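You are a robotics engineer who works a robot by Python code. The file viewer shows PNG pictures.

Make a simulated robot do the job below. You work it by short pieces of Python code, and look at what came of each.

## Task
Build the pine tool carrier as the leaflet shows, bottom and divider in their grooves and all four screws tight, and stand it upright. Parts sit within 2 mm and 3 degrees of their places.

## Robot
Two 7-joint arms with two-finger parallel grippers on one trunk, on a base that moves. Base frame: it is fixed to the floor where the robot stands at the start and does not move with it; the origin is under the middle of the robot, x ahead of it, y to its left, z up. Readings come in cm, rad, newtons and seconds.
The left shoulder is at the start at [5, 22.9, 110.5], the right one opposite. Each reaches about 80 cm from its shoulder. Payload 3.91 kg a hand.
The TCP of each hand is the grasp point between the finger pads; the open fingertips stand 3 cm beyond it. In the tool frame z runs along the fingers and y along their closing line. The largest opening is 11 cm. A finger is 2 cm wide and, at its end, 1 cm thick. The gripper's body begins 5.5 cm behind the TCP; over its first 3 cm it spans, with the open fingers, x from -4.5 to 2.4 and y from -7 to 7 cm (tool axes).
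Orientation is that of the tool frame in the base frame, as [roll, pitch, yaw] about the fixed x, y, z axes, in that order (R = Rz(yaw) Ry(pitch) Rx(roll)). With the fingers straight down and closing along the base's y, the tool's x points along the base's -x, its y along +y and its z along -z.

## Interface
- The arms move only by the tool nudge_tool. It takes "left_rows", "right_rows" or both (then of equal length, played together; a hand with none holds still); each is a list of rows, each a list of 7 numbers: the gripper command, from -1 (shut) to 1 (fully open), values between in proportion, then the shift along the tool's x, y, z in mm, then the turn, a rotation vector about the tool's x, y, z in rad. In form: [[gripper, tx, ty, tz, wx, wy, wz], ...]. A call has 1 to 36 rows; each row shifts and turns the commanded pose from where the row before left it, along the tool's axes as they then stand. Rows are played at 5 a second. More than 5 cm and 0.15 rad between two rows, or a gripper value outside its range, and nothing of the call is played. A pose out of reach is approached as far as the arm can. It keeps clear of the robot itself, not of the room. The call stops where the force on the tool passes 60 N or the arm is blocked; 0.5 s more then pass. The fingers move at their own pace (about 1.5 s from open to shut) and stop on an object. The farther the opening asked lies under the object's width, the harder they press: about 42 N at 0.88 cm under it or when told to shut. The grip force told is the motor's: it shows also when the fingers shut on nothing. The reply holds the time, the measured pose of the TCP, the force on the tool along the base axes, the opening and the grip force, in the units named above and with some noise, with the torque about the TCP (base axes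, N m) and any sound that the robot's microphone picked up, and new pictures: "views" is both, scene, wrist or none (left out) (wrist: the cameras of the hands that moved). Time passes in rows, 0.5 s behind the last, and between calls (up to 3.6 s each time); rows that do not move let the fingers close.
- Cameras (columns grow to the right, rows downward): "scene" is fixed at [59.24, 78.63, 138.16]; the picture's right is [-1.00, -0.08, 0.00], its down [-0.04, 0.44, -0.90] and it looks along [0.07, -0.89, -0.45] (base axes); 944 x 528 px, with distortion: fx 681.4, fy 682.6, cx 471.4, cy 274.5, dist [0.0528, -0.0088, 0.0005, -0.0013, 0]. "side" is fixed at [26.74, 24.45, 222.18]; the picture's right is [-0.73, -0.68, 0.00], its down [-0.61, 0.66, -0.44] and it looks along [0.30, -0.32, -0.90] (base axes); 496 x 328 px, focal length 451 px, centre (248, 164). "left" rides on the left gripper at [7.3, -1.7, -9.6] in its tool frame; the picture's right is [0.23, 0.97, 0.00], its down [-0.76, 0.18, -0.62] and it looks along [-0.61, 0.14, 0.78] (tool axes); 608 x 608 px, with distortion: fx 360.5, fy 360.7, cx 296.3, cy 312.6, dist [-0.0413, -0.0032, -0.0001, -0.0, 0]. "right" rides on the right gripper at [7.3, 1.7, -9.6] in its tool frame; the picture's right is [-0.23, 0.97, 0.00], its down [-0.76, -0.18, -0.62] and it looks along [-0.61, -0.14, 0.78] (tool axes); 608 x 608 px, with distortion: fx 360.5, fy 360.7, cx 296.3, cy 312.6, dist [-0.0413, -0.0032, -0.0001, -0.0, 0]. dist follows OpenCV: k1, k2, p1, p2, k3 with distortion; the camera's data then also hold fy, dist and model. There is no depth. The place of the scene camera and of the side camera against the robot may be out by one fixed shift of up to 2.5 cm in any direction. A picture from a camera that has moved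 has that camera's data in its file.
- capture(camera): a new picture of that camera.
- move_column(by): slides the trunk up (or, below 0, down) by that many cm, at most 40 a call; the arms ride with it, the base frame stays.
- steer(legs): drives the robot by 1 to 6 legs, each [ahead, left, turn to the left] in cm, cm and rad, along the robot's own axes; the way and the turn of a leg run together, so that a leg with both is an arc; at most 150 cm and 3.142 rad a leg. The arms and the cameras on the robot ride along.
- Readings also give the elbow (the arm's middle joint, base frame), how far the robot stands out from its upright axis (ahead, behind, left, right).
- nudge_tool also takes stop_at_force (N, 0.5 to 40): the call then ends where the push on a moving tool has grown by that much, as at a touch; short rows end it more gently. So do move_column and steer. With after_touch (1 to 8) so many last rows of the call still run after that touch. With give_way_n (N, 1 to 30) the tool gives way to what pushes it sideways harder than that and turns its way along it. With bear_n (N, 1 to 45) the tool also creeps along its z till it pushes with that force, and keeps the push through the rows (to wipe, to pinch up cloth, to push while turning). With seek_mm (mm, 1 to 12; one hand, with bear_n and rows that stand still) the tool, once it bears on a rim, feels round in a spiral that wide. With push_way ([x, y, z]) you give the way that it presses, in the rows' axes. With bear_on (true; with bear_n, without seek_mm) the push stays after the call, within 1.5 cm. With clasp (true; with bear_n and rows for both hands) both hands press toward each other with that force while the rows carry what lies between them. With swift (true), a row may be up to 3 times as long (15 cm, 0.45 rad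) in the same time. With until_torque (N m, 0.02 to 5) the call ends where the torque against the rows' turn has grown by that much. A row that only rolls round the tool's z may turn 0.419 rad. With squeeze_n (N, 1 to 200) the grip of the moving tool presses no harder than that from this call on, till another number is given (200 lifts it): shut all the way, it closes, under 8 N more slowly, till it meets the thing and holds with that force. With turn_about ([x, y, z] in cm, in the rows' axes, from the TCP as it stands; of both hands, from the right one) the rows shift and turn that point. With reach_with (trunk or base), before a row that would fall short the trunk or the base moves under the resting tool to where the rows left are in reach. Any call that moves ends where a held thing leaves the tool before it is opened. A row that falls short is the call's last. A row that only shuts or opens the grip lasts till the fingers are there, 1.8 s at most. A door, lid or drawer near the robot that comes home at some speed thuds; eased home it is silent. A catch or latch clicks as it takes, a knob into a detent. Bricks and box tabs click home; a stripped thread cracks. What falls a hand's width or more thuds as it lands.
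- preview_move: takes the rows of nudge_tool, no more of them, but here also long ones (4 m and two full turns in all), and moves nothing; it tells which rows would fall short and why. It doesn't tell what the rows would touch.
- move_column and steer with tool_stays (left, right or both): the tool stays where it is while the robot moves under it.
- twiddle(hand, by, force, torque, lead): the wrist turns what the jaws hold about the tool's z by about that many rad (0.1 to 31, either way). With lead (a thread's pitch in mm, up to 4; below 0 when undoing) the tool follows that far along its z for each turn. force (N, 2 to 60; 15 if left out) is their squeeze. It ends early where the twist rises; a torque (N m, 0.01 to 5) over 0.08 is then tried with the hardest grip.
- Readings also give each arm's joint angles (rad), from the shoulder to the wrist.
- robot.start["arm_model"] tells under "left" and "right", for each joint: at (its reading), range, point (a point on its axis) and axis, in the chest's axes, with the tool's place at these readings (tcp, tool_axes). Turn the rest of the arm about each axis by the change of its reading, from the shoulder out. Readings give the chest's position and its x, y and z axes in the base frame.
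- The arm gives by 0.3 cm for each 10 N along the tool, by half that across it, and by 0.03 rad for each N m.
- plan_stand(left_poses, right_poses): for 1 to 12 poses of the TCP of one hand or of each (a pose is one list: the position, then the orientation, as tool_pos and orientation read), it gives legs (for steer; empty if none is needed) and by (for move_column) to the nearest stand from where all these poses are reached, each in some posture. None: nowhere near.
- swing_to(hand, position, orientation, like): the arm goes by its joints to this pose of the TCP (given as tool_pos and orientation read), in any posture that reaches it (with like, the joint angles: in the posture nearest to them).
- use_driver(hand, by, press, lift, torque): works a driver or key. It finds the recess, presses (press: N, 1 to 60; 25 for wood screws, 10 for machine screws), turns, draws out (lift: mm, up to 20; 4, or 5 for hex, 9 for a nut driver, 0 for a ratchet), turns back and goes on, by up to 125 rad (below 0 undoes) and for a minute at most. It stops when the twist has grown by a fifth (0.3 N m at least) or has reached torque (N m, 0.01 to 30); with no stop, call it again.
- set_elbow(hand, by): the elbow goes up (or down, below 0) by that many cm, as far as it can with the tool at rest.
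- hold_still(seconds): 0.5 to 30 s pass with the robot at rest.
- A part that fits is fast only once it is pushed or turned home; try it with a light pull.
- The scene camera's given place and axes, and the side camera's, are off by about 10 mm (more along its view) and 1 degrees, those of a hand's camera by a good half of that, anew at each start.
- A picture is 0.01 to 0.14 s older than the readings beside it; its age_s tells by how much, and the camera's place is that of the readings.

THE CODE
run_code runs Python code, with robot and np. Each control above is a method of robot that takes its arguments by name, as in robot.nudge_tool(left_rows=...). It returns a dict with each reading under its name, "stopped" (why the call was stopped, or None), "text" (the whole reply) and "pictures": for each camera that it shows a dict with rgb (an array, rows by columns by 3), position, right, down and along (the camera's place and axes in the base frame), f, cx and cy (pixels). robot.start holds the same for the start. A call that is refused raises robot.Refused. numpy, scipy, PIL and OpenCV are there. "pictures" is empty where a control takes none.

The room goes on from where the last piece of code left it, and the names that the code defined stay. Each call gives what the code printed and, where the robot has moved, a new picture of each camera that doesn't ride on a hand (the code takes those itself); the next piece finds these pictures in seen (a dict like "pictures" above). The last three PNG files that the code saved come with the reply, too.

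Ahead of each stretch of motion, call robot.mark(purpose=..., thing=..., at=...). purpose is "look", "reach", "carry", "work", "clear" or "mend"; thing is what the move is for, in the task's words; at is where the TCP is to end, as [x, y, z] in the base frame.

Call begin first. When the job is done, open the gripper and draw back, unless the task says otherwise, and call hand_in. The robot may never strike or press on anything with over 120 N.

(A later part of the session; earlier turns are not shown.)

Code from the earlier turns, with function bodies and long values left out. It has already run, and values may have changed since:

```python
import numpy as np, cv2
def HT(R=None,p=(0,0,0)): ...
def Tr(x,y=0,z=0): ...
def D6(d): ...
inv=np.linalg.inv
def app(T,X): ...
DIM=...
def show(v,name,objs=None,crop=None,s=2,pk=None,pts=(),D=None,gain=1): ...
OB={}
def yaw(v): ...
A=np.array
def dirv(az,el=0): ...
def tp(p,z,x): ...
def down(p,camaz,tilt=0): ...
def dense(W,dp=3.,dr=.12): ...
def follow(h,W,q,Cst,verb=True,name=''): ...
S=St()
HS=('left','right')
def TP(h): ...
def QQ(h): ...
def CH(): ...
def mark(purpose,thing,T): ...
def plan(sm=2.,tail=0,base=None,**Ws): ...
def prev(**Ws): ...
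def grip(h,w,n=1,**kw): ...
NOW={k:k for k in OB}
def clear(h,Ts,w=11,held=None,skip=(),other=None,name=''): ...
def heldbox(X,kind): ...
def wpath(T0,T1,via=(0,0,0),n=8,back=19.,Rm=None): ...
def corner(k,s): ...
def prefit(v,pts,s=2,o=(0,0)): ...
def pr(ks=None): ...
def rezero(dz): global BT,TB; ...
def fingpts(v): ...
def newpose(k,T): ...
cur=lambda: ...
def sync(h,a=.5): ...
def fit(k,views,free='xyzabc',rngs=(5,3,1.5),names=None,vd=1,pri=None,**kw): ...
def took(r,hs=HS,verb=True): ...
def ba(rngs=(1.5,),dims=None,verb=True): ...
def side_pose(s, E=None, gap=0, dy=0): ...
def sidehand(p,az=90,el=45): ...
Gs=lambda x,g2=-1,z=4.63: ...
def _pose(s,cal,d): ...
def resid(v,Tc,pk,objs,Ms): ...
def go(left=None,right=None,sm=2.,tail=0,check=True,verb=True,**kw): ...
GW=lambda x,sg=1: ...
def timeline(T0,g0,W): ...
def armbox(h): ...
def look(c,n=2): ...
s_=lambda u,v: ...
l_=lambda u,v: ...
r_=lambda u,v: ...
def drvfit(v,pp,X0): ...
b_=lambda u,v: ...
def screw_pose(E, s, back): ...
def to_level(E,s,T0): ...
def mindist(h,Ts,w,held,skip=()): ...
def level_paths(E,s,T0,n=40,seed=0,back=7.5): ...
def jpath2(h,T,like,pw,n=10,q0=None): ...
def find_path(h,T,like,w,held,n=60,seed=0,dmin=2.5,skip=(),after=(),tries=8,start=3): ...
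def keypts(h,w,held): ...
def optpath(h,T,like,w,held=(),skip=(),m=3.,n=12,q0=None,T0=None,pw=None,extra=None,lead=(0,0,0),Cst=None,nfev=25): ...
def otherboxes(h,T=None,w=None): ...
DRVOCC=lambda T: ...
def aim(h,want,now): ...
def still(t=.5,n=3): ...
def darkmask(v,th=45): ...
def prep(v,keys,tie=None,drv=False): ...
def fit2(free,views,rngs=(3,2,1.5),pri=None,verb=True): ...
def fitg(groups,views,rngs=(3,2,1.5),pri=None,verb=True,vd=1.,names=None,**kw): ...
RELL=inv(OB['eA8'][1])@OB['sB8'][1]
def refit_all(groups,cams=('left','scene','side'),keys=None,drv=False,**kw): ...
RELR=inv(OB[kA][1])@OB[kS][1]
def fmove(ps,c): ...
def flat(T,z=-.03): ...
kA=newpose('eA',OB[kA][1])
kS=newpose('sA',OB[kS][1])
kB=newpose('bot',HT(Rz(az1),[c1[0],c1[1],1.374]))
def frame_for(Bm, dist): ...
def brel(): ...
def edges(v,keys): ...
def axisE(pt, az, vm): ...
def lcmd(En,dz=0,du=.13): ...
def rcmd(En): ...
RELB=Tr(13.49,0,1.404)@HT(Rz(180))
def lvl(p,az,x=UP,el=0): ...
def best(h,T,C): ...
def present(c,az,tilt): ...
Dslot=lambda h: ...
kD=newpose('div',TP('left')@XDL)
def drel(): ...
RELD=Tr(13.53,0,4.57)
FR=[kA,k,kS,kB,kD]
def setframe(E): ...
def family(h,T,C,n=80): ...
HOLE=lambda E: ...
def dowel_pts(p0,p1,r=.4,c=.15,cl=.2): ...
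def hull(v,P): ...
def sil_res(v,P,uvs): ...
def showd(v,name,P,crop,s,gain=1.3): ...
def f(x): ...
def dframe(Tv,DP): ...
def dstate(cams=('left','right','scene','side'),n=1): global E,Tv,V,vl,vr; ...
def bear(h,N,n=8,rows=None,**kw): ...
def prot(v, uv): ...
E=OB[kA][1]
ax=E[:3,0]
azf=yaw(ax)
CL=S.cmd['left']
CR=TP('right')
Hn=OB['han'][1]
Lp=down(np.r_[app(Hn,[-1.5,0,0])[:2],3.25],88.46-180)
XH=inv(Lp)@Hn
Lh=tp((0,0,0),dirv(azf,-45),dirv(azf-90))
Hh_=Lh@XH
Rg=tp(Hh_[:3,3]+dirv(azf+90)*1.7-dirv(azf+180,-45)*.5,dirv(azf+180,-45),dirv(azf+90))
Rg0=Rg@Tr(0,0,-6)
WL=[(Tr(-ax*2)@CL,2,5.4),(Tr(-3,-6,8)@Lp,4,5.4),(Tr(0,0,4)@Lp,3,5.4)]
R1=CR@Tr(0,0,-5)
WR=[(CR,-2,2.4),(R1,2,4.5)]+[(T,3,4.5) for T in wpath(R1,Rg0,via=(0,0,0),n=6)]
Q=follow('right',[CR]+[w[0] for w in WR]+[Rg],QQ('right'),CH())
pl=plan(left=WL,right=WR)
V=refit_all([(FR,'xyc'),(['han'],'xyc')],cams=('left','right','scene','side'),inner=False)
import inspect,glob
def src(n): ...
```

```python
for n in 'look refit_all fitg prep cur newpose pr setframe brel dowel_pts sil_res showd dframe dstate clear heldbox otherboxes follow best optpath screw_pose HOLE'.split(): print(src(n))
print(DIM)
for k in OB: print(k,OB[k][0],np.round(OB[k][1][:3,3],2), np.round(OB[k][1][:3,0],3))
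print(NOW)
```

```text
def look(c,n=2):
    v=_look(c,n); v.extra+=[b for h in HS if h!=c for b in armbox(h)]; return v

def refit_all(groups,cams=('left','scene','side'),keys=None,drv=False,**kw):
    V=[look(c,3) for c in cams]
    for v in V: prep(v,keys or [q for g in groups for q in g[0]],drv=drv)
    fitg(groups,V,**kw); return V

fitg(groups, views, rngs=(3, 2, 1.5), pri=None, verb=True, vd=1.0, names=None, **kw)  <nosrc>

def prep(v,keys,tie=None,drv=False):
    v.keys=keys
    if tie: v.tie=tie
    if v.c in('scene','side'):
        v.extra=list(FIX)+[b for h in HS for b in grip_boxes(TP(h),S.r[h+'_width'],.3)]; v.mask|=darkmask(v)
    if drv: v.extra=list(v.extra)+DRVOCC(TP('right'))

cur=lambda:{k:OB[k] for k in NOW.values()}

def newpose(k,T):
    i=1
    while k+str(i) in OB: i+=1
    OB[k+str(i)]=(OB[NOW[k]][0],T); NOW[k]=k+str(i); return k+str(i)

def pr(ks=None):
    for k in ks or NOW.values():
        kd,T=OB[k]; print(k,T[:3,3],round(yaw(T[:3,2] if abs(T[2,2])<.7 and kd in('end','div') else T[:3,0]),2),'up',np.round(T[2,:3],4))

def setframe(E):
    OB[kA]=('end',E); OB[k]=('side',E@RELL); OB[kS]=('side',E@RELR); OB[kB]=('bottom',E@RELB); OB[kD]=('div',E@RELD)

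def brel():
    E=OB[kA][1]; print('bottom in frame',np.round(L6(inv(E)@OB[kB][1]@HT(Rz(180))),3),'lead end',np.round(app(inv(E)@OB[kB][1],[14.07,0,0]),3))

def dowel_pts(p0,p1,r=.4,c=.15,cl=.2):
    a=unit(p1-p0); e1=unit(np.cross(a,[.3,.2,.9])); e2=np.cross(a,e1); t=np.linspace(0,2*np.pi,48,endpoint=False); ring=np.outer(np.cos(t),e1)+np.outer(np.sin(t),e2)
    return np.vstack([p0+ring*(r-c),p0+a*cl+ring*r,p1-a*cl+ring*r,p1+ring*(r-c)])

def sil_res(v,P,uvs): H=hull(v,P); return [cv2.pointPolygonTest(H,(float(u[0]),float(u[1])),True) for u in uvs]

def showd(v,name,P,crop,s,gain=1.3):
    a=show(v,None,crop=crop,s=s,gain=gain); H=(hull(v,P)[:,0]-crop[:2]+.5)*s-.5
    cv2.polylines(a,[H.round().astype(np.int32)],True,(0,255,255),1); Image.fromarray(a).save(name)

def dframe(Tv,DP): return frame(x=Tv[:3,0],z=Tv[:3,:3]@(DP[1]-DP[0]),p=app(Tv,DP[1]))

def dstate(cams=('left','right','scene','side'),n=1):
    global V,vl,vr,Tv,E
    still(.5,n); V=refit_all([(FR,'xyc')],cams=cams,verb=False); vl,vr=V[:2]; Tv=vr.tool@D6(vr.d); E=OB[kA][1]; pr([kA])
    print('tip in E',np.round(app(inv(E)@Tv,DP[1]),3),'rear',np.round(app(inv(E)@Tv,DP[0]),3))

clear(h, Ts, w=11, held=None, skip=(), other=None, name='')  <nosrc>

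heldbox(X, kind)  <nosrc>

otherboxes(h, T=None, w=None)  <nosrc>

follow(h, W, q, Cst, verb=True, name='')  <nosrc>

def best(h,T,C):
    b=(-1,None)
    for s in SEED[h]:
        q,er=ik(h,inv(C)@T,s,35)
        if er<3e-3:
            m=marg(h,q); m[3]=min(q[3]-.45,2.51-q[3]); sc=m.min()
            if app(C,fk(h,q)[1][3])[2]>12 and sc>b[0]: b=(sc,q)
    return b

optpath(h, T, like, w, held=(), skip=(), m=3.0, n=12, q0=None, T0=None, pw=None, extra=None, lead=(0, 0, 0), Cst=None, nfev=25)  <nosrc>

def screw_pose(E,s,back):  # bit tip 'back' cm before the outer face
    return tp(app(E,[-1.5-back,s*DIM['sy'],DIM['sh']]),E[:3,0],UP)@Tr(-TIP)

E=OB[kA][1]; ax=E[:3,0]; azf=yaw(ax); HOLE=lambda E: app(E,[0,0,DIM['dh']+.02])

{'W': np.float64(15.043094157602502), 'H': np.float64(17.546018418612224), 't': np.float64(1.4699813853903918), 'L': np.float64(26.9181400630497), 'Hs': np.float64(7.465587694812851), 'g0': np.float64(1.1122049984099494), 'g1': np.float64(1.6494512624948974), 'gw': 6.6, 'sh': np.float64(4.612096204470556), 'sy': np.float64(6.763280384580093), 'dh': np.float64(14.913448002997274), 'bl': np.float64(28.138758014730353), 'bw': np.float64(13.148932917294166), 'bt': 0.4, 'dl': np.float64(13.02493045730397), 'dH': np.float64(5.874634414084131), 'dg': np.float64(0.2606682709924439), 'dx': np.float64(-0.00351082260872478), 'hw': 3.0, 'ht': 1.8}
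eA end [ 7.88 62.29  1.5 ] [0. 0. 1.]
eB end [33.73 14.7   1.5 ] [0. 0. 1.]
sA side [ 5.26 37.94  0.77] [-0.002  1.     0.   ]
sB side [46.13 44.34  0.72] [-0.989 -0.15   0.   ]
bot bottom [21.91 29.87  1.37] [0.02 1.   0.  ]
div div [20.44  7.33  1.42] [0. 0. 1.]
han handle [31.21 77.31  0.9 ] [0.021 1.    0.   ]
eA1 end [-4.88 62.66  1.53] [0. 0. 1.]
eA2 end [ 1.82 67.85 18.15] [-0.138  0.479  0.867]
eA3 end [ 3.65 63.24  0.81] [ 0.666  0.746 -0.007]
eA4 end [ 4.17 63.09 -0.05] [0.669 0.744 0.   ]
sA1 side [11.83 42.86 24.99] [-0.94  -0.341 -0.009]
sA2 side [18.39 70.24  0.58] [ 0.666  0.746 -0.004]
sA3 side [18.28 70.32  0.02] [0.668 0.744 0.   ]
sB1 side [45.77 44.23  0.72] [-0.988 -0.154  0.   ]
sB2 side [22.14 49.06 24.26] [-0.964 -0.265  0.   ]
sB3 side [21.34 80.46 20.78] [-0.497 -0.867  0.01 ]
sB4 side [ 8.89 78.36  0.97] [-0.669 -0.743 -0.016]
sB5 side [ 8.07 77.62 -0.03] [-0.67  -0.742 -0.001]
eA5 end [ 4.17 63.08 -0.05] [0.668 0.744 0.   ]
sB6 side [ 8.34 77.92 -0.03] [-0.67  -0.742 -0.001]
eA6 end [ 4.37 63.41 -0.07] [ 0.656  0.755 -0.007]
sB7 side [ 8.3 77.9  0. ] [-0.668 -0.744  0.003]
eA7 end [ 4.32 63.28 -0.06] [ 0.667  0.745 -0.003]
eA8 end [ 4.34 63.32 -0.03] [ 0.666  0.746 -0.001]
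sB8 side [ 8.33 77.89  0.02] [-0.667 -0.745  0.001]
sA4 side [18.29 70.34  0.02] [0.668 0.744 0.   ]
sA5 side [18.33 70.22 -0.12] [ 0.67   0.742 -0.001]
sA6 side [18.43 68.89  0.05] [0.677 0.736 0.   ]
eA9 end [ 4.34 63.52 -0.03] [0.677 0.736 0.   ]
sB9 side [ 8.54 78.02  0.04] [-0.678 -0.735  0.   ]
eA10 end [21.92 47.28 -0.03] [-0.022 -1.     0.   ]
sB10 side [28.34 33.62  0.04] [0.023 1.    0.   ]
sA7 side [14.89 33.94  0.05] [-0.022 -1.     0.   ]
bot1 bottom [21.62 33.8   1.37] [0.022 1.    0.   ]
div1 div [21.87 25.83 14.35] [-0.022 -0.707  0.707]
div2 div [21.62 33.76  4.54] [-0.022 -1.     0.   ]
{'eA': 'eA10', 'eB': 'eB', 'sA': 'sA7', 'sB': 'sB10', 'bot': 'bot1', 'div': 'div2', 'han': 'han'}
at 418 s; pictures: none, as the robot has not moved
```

```python
import re
alltxt={f:open(f).read() for f in sorted(glob.glob('lib*.py'))}
def fsrc(n):
    out=None
    for f,s in alltxt.items():
        m=re.search(r'^def '+n+r'\(.*?(?=^\S)',s+'\nX',re.S|re.M)
        if m: out=m.group(0)
    return out or n+' ??\n'
for n in 'tp down dirv interp wpath chest mark prev plan path_of grip drive fitg clear heldbox otherboxes follow optpath frame'.split(): print(fsrc(n))
```

```text
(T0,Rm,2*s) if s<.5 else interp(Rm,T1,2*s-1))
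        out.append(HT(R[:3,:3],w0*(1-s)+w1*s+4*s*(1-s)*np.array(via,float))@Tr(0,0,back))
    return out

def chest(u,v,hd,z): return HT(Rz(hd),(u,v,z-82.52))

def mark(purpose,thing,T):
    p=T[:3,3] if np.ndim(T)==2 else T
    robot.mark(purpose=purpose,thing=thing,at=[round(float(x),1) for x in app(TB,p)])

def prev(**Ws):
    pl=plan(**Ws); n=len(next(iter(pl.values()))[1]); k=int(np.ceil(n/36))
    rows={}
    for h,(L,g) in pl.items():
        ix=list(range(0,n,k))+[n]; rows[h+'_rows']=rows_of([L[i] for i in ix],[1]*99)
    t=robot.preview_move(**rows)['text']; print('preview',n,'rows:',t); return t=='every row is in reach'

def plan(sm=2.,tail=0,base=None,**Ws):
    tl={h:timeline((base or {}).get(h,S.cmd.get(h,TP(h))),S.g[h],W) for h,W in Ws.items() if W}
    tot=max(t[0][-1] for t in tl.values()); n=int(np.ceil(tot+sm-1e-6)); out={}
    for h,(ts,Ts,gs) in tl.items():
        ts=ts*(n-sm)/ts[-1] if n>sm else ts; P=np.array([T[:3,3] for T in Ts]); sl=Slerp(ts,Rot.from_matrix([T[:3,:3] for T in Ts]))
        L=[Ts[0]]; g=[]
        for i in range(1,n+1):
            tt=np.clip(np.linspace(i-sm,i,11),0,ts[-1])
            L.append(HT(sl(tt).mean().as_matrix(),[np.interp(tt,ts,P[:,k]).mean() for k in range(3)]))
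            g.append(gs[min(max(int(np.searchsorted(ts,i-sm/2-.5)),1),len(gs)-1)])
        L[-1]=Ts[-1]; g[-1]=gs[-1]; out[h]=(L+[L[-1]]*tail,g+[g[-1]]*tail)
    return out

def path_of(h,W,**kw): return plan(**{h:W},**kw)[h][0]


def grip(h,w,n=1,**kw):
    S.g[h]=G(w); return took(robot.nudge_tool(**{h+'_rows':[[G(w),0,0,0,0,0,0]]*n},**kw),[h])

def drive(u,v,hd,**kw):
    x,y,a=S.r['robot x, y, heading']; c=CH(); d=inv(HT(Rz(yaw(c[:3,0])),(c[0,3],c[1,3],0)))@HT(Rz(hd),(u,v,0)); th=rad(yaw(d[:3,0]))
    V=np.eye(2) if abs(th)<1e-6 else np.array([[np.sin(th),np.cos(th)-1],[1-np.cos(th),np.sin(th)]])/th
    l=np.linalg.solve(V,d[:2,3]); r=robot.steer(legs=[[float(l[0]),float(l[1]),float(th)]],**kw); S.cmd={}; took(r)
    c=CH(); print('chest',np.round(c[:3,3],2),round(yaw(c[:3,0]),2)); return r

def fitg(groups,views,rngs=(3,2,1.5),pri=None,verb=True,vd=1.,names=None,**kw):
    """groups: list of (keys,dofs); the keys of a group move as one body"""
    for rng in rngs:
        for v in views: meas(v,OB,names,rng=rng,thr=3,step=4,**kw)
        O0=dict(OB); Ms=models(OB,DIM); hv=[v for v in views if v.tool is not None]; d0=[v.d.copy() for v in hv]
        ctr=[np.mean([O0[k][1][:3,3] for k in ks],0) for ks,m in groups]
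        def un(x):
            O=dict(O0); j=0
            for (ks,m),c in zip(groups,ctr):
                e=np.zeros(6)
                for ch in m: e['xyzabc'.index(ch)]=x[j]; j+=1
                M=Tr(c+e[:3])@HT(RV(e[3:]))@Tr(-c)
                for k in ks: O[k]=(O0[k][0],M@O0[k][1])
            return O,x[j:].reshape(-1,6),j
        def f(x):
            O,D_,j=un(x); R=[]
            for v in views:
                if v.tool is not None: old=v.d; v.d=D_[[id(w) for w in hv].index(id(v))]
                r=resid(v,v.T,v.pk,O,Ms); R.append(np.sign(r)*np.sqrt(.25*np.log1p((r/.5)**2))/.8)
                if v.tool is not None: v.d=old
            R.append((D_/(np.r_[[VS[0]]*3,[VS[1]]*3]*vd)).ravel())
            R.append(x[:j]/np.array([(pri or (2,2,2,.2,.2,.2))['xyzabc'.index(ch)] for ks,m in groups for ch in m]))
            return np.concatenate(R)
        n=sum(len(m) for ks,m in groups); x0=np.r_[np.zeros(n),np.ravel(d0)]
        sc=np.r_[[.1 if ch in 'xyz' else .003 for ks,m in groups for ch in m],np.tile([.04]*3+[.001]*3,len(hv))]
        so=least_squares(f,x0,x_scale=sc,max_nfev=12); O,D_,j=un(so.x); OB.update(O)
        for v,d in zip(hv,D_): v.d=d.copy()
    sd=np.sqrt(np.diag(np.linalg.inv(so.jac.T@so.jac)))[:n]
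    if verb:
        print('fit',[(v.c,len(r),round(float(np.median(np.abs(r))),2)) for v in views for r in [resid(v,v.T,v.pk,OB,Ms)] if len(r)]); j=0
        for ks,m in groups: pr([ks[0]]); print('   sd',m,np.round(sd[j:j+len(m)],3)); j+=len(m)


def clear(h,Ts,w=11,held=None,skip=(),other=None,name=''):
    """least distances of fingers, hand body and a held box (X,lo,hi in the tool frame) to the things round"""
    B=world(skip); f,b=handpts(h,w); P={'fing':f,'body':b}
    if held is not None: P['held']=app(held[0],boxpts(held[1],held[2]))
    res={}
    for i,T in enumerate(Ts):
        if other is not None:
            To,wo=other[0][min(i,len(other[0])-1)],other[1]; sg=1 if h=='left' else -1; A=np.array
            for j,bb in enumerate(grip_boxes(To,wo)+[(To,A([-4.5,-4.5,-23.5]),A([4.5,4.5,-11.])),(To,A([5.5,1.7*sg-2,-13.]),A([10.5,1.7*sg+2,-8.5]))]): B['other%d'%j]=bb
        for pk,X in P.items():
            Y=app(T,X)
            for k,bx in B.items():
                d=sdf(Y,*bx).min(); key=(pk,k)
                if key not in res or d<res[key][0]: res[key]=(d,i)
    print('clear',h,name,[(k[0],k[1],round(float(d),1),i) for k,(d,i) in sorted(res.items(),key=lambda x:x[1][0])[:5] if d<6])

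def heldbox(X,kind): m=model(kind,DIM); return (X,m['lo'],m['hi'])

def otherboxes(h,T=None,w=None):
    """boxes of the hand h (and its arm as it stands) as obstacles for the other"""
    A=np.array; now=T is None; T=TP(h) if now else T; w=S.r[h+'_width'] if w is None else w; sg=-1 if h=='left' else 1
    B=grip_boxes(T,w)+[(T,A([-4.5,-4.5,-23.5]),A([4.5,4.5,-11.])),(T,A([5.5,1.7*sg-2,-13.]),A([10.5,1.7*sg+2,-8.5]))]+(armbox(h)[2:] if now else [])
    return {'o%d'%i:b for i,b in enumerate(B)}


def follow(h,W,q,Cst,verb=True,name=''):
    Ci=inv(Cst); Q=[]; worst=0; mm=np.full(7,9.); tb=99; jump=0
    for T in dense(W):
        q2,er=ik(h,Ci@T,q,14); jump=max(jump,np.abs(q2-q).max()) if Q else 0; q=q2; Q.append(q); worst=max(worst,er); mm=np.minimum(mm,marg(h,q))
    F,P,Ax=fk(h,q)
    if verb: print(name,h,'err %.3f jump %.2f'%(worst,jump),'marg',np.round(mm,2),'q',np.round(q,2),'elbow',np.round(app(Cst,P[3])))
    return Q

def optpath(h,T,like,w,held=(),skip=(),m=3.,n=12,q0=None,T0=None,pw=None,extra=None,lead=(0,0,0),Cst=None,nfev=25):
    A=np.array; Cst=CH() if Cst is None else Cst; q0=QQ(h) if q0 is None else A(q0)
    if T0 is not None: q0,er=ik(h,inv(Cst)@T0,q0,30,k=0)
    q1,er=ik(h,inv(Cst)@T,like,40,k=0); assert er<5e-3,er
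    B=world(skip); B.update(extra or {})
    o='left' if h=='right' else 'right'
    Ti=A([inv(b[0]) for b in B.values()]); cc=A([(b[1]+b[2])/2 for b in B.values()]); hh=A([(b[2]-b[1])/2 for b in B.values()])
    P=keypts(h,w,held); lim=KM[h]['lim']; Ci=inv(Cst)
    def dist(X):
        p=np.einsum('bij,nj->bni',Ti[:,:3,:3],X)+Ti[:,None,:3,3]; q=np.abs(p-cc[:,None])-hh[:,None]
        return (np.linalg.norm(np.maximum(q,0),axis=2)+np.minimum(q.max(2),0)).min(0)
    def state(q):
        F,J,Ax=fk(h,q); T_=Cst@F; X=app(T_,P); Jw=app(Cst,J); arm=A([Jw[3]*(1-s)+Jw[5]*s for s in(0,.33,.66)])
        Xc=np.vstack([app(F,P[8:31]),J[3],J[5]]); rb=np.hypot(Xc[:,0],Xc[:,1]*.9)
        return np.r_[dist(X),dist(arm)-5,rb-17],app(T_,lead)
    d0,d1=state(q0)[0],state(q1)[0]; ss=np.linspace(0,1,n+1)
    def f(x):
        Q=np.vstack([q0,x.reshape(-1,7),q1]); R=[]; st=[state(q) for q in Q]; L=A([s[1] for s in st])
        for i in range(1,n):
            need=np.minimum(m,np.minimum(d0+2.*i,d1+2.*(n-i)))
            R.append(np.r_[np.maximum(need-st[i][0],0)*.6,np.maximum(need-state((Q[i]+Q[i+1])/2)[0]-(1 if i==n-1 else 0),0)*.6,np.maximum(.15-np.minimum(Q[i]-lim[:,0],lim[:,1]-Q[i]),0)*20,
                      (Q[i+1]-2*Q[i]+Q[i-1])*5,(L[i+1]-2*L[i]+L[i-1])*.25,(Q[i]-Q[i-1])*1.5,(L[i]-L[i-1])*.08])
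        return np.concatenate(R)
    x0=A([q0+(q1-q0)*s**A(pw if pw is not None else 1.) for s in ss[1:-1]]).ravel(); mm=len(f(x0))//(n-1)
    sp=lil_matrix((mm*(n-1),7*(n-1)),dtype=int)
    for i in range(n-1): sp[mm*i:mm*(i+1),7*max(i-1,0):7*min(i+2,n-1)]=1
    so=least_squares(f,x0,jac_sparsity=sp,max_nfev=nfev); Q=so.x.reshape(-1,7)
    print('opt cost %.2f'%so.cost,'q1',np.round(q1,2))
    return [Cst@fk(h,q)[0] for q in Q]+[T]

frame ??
at 418 s; pictures: none, as the robot has not moved
```

```python
vl=look('left',2); vs=look('scene',2); vd_=look('side',2)
show(vl,'a.png',cur(),s=1.5); show(vs,'b.png',cur(),s=1.5); show(vd_,'c.png',cur(),s=2.5)
for h in HS: print(h,np.round(TP(h),3),QQ(h))
```

```text
left [[-0.022 -1.    -0.001 30.826]
 [-1.     0.022 -0.003 76.005]
 [ 0.003  0.001 -1.     7.1  ]
 [ 0.     0.     0.     1.   ]] [ 1.461  0.742 -1.696  0.752 -1.478  1.379 -1.655]
right [[ 1.    -0.015  0.021 23.313]
 [-0.026 -0.701  0.713 21.344]
 [ 0.004 -0.713 -0.701 21.87 ]
 [ 0.     0.     0.     1.   ]] [ 1.415  0.888 -1.347  1.813 -1.182  1.033  0.899]
at 418 s; pictures: a.png, b.png, c.png
```

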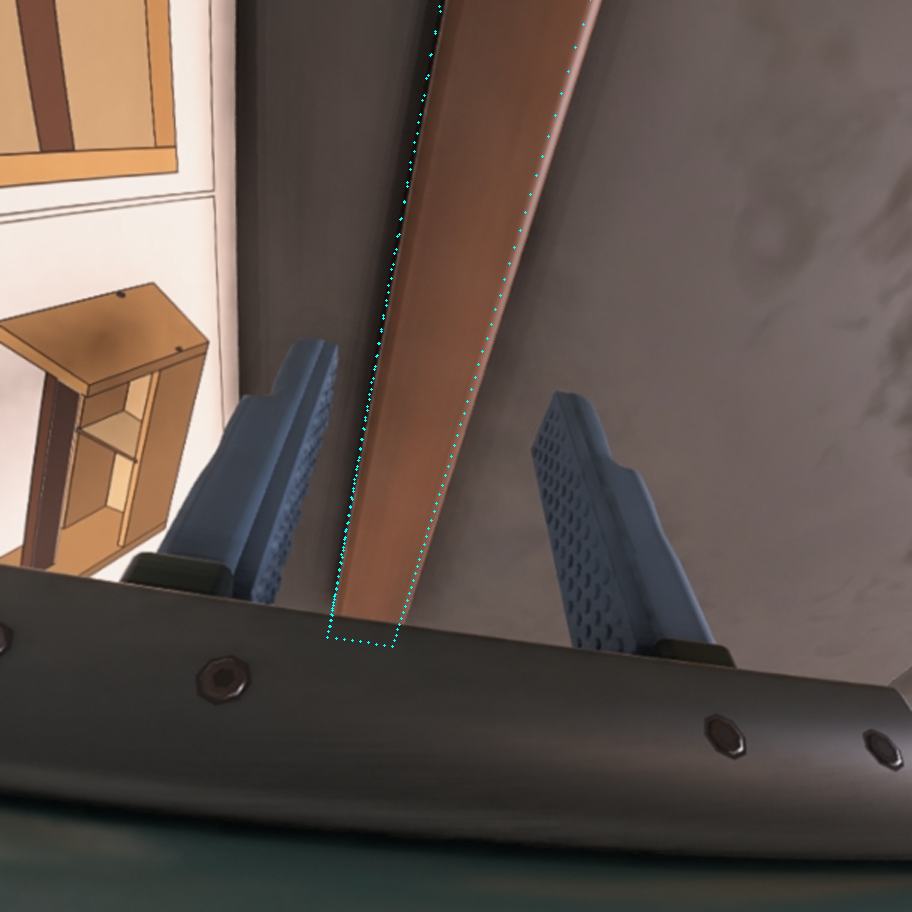

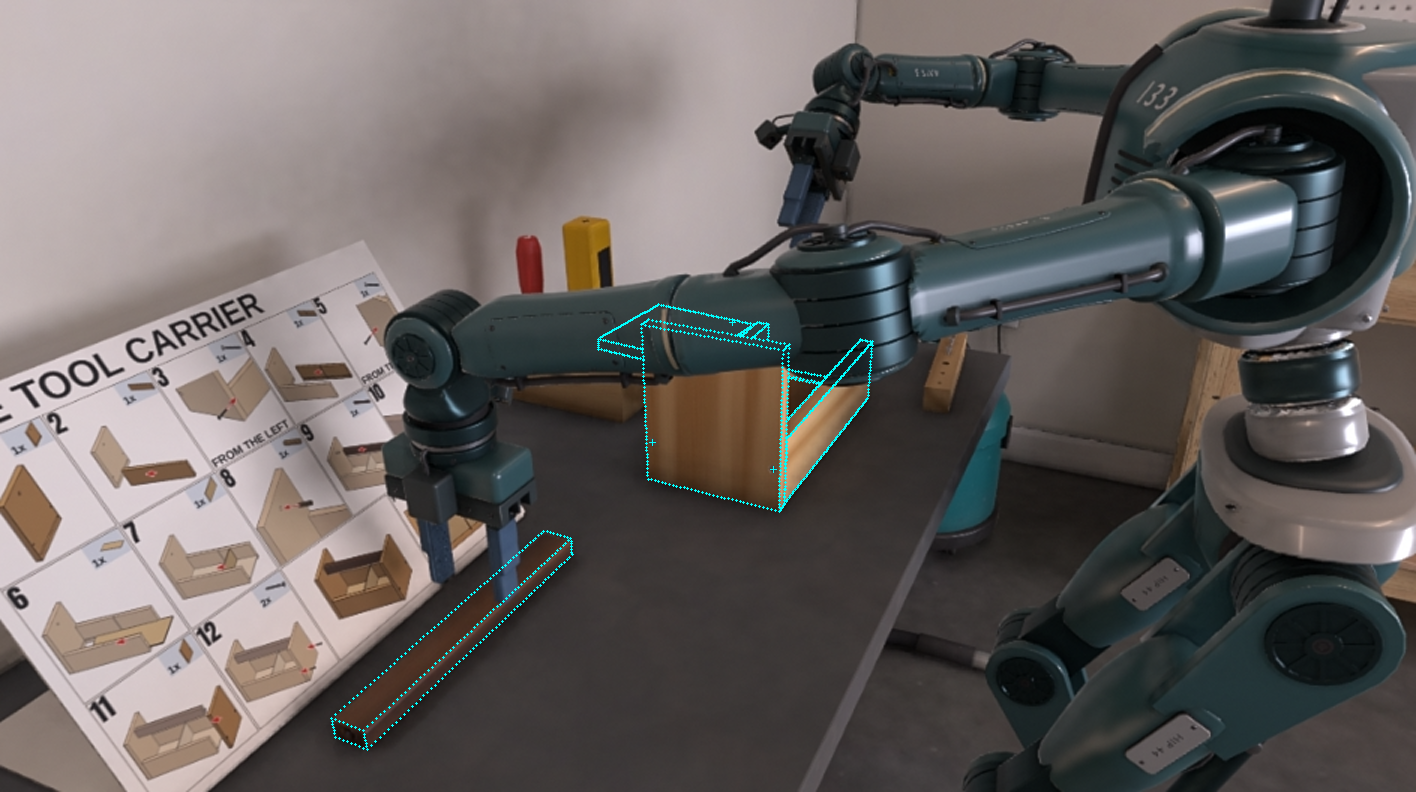

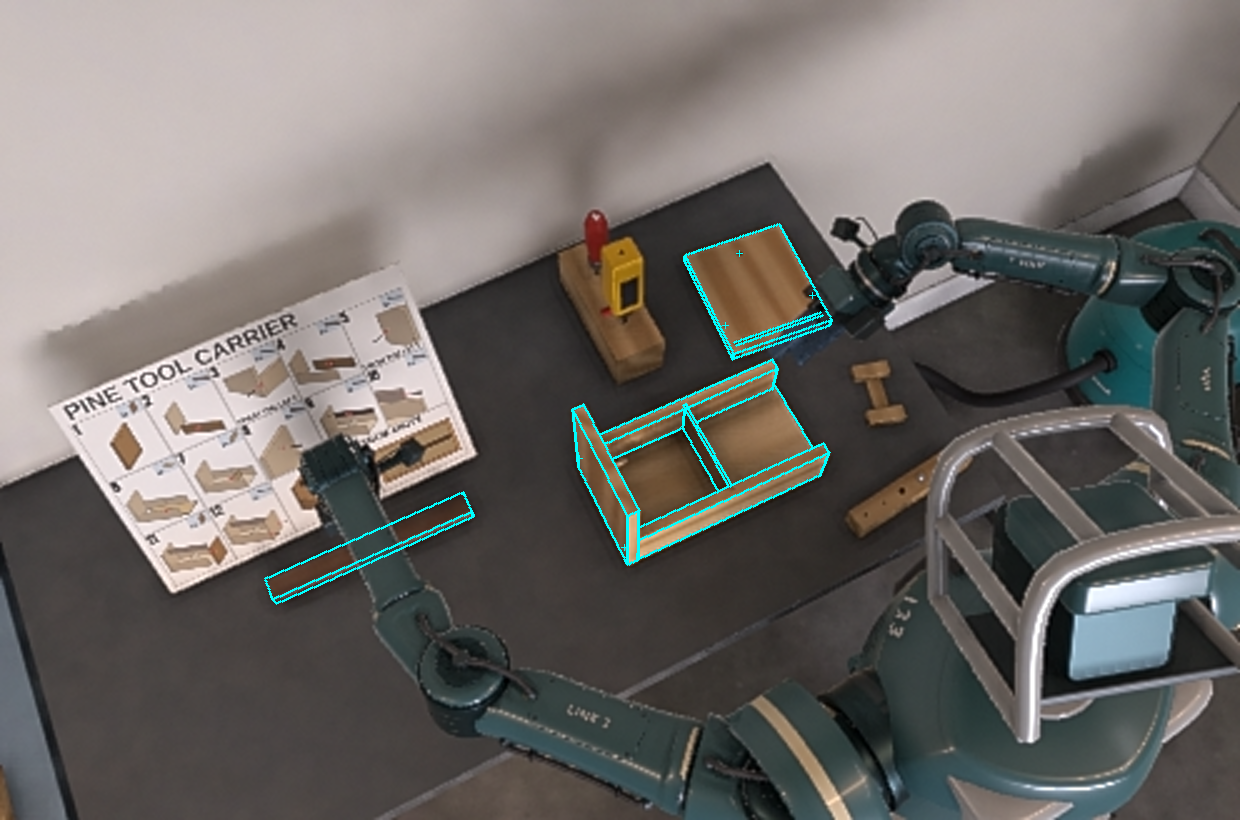

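```python
for n in 'tp down dirv interp wpath timeline grip drive world'.split(): print(fsrc(n)[:900])
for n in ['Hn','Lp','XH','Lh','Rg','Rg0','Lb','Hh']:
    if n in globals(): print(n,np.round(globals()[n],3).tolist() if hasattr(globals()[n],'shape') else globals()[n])
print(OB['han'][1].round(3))
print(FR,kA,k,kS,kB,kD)
```

```text
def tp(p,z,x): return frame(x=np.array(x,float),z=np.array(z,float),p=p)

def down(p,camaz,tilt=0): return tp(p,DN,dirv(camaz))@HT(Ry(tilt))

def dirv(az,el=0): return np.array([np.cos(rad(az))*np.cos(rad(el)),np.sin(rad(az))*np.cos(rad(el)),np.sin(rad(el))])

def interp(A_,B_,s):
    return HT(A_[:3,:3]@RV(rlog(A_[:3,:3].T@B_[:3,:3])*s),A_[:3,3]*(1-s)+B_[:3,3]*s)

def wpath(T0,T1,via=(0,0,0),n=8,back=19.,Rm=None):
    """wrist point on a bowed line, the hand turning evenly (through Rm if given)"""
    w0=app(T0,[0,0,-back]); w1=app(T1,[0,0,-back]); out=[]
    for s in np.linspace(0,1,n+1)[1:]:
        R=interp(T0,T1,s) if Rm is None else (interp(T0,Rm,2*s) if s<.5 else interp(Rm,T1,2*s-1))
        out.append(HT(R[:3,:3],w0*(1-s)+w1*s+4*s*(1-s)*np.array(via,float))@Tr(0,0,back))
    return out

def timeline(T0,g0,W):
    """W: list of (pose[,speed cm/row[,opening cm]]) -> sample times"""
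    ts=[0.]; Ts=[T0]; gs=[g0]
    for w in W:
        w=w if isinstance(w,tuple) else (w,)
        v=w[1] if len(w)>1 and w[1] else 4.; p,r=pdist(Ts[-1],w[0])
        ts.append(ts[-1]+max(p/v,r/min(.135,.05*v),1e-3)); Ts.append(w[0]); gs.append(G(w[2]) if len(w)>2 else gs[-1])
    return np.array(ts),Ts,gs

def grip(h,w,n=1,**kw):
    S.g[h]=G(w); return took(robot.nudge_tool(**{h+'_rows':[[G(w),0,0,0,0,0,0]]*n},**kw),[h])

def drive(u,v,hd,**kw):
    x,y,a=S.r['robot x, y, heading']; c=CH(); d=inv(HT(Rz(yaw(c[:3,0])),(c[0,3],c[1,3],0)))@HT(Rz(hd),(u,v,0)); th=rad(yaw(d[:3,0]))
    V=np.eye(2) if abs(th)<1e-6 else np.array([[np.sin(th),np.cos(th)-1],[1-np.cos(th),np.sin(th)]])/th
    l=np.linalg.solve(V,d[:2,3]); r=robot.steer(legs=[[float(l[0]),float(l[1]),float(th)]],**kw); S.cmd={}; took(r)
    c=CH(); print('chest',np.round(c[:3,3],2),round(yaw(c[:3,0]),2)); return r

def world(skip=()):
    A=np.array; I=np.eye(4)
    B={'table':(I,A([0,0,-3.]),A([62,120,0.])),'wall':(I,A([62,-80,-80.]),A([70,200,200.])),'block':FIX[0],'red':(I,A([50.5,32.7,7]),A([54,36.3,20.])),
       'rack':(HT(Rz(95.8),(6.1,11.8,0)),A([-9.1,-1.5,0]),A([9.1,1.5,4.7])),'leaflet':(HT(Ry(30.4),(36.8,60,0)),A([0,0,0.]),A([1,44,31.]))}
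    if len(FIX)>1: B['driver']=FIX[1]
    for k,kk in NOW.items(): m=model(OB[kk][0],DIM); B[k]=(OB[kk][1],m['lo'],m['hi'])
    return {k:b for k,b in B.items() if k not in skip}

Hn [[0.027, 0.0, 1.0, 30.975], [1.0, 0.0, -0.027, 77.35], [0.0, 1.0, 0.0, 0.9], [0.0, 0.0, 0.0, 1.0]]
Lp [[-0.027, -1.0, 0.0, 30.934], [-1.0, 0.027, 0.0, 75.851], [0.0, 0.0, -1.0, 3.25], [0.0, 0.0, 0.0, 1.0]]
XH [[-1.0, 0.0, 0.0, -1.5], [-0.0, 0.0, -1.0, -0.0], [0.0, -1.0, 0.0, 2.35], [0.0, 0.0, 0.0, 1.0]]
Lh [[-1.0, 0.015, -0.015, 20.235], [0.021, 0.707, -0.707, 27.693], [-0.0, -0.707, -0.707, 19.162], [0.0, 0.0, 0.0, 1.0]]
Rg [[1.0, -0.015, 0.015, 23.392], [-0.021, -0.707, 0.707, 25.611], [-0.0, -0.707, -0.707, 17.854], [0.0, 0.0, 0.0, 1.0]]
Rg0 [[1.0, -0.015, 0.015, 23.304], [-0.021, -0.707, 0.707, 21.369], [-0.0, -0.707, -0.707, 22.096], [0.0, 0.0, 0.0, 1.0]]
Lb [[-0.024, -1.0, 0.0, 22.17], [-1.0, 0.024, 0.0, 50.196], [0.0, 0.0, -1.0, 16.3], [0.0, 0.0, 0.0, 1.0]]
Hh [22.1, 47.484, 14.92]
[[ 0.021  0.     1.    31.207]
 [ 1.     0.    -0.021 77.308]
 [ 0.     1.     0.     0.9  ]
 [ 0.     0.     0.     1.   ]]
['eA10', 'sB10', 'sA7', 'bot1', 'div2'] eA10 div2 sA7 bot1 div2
at 418 s; pictures: none, as the robot has not moved
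```

```python
k='sB10'
def setframe(E):
    OB['eA10']=('end',E); OB['sB10']=('side',E@RELL); OB['sA7']=('side',E@RELR); OB['bot1']=('bottom',E@RELB); OB['div2']=('div',E@RELD)
Hn=OB['han'][1]; az=yaw(Hn[:3,0]); c=app(Hn,[-1.5,0,0]); Lp=down([c[0],c[1],3.25],az-180); XH=inv(Lp)@Hn
print(Lp.round(2),XH.round(2))
P1=Tr(-1.5,0,6)@Lp
P2=Tr(-7,-5,15)@HT(np.eye(3))@down([c[0],c[1],3.25],az-180-15)
W=[P1,P2]+wpath(P2,Lh,via=(-4,0,7),n=8)
for T in W: print(np.round(T[:3,3],1),'handle',np.round(app(T@XH,[-13.5,0,0]),1),np.round(app(T@XH,[13.5,0,0]),1))
Ts=dense([Lp]+W)
clear('left',Ts[3:],w=3,held=heldbox(XH,'handle'),skip=('han',),other=([TP('right')],4.5))
Q=follow('left',[Lp]+W,QQ('left'),CH())
```

```text
[[-0.02 -1.    0.   31.17]
 [-1.    0.02  0.   75.81]
 [ 0.    0.   -1.    3.25]
 [ 0.    0.    0.    1.  ]] [[-1.    0.    0.   -1.5 ]
 [-0.    0.   -1.    0.  ]
 [ 0.   -1.    0.    2.35]
 [ 0.    0.    0.    1.  ]]
[29.7 75.8  9.2] handle [29.4 63.8  6.9] [30.  90.8  6.9]
[24.2 70.8 18.2] handle [20.8 59.3 15.9] [28.4 85.2 15.9]
[23.  65.4 20.8] handle [18.  54.4 19.2] [29.5 78.7 17.6]
[22.1 59.9 22.8] handle [15.5 49.6 21.6] [30.8 71.7 19. ]
[21.3 54.3 24. ] handle [13.3 45.1 23.3] [32.  64.3 19.9]
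[20.7 48.7 24.5] handle [11.5 40.8 24. ] [33.  56.6 20.4]
[20.3 43.2 24.3] handle [10.  36.7 23.8] [33.9 48.8 20.4]
[20.1 37.8 23.4] handle [ 8.9 33.  22.7] [34.6 40.9 20. ]
[20.1 32.6 21.7] handle [ 8.3 29.5 20.6] [35.  33.2 19. ]
[20.2 27.7 19.2] handle [ 8.2 26.3 17.5] [35.2 25.7 17.5]
clear left  [('fing', 'other1', 1.3, 21), ('held', 'eA', 1.9, 15), ('held', 'other1', 2.2, 21), ('fing', 'other3', 2.3, 21), ('held', 'other3', 2.4, 21)]
 left err 0.000 jump 0.16 marg [1.21 0.93 0.89 0.63 1.32 0.41 0.84] q [ 1.4   0.53 -1.42  1.72 -1.3   0.97 -2.16] elbow [ 5. 67. 30.]
at 418 s; pictures: none, as the robot has not moved
```

```python
mark('reach','handle',Lp)
go(left=[(Lp,2.)],stop_at_force=8)
grip('left',0,squeeze_n=200)
vl=look('left',2); show(vl,'a.png',cur(),s=1.5)
```

```text
preview 5 rows: every row is in reach
L [31.   75.97  3.03] err [-0.18  0.17 -0.22] [-0.003  0.001 -0.001] F [ 0.4 -0.4  0.1] M [-0.01  0.01  0.  ] w 5.35 0.1 q [ 1.38  0.69 -1.69  0.65 -1.47  1.31 -1.7 ]
STOP: None {'left_mean force': [-0.2, -0.18, 0.24], 'right_mean force': [-0.05, -0.3, -0.03]}
L [31.01 76.09  3.09] err [-0.17  0.29 -0.16] [-0.003  0.001 -0.001] F [ 1.4  0.1 -1.2] M [ 0.09 -0.02 -0.04] w 3.16 42.1 q [ 1.38  0.68 -1.69  0.65 -1.47  1.31 -1.7 ]
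at 421 s; pictures: scene, side, a.png
```

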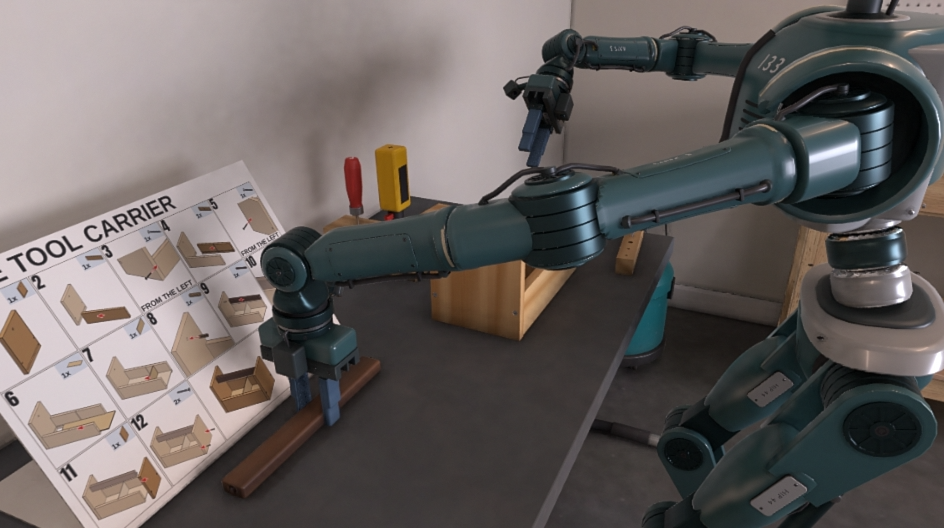

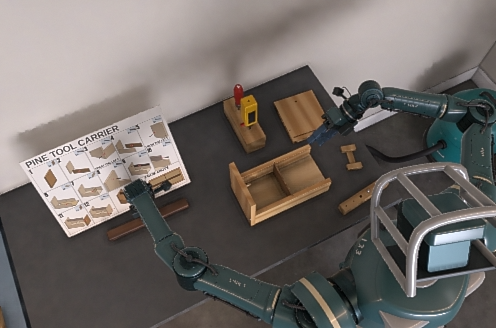

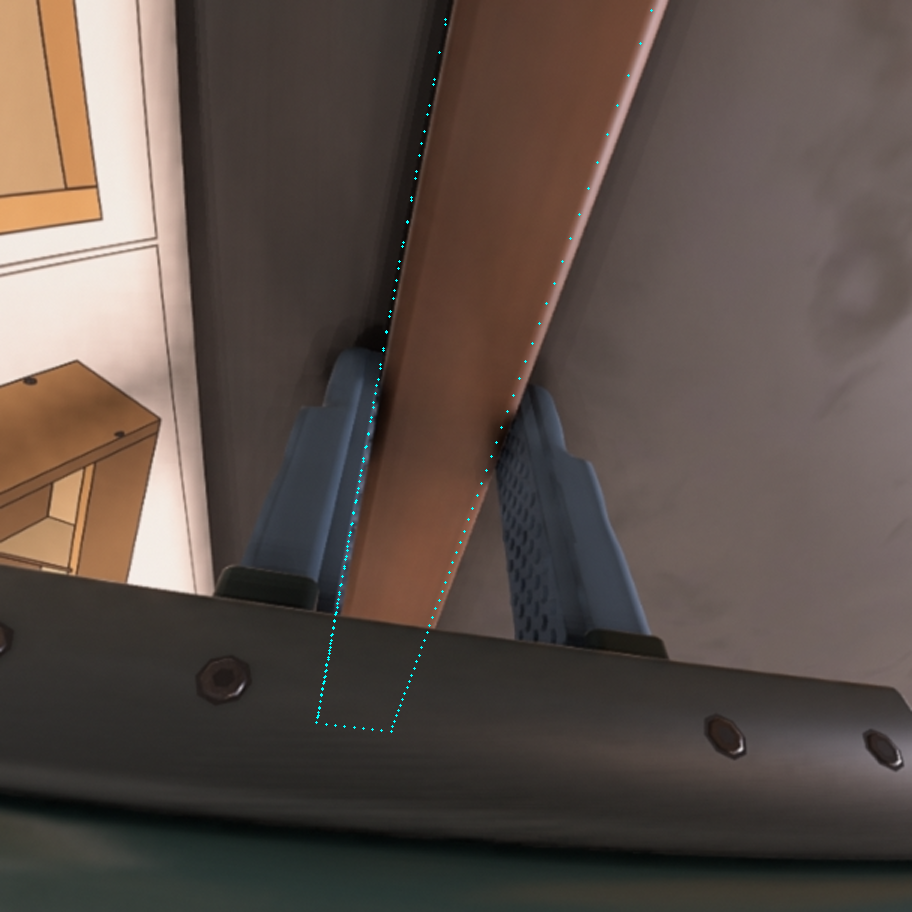

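```python
DIM['hw']=3.22
V=refit_all([(['han'],'xyc')],cams=('left','scene','side'),rngs=(6,4,2,1.5))
XH=inv(V[0].tool@D6(V[0].d))@OB['han'][1]; print(XH.round(3))
W=[(P1,3.),P2]+wpath(P2,Lh,via=(-4,0,8.5),n=8)
W[-1]=(W[-1],3.)
mark('carry','handle',Lh)
go(left=W)
OB['han']=('handle',TP('left')@XH)
still(.5,1)
V=refit_all([(['han'],'xyzabc')],cams=('left','right','scene','side'),keys=['han']+FR,rngs=(8,5,3,1.5))
show(V[0],'a.png',cur(),s=1.5); show(V[1],'b.png',cur(),s=1.5); show(V[2],'c.png',cur(),crop=(330,60,730,360),s=3)
```

```text
fit [('left', 133, 0.1), ('scene', 109, 0.16), ('side', 12, 0.25)]
han [30.931 77.408  0.9  ] 88.78 up [0. 1. 0.]
   sd xyc [0.017 0.061 0.001]
[[-1.     0.004 -0.001 -1.321]
 [ 0.001  0.    -1.    -0.   ]
 [-0.004 -1.    -0.     2.488]
 [ 0.     0.     0.     1.   ]]
preview 20 rows: every row is in reach
L [20.39 27.87 19.14] err [ 0.15  0.18 -0.02] [-0.     0.002 -0.   ] F [ 0.2  0.2 -1.8] M [ 0.03 -0.03  0.  ] w 3.16 41.3 q [ 1.42  0.53 -1.46  1.72 -1.27  0.95 -2.18]
{'left': array([-0.2, -0.1, -0.9]), 'right': array([ 0.3, -0.1, -0.2])}
fit [('left', 381, 0.22), ('right', 540, 0.27), ('scene', 164, 0.18), ('side', 74, 0.17)]
han [21.659 26.123 17.445] -1.0 up [-0.006  0.708  0.707]
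   sd xyzabc [0.096 0.017 0.019 0.007 0.001 0.001]
at 426 s; pictures: scene, side, a.png, b.png, c.png
```

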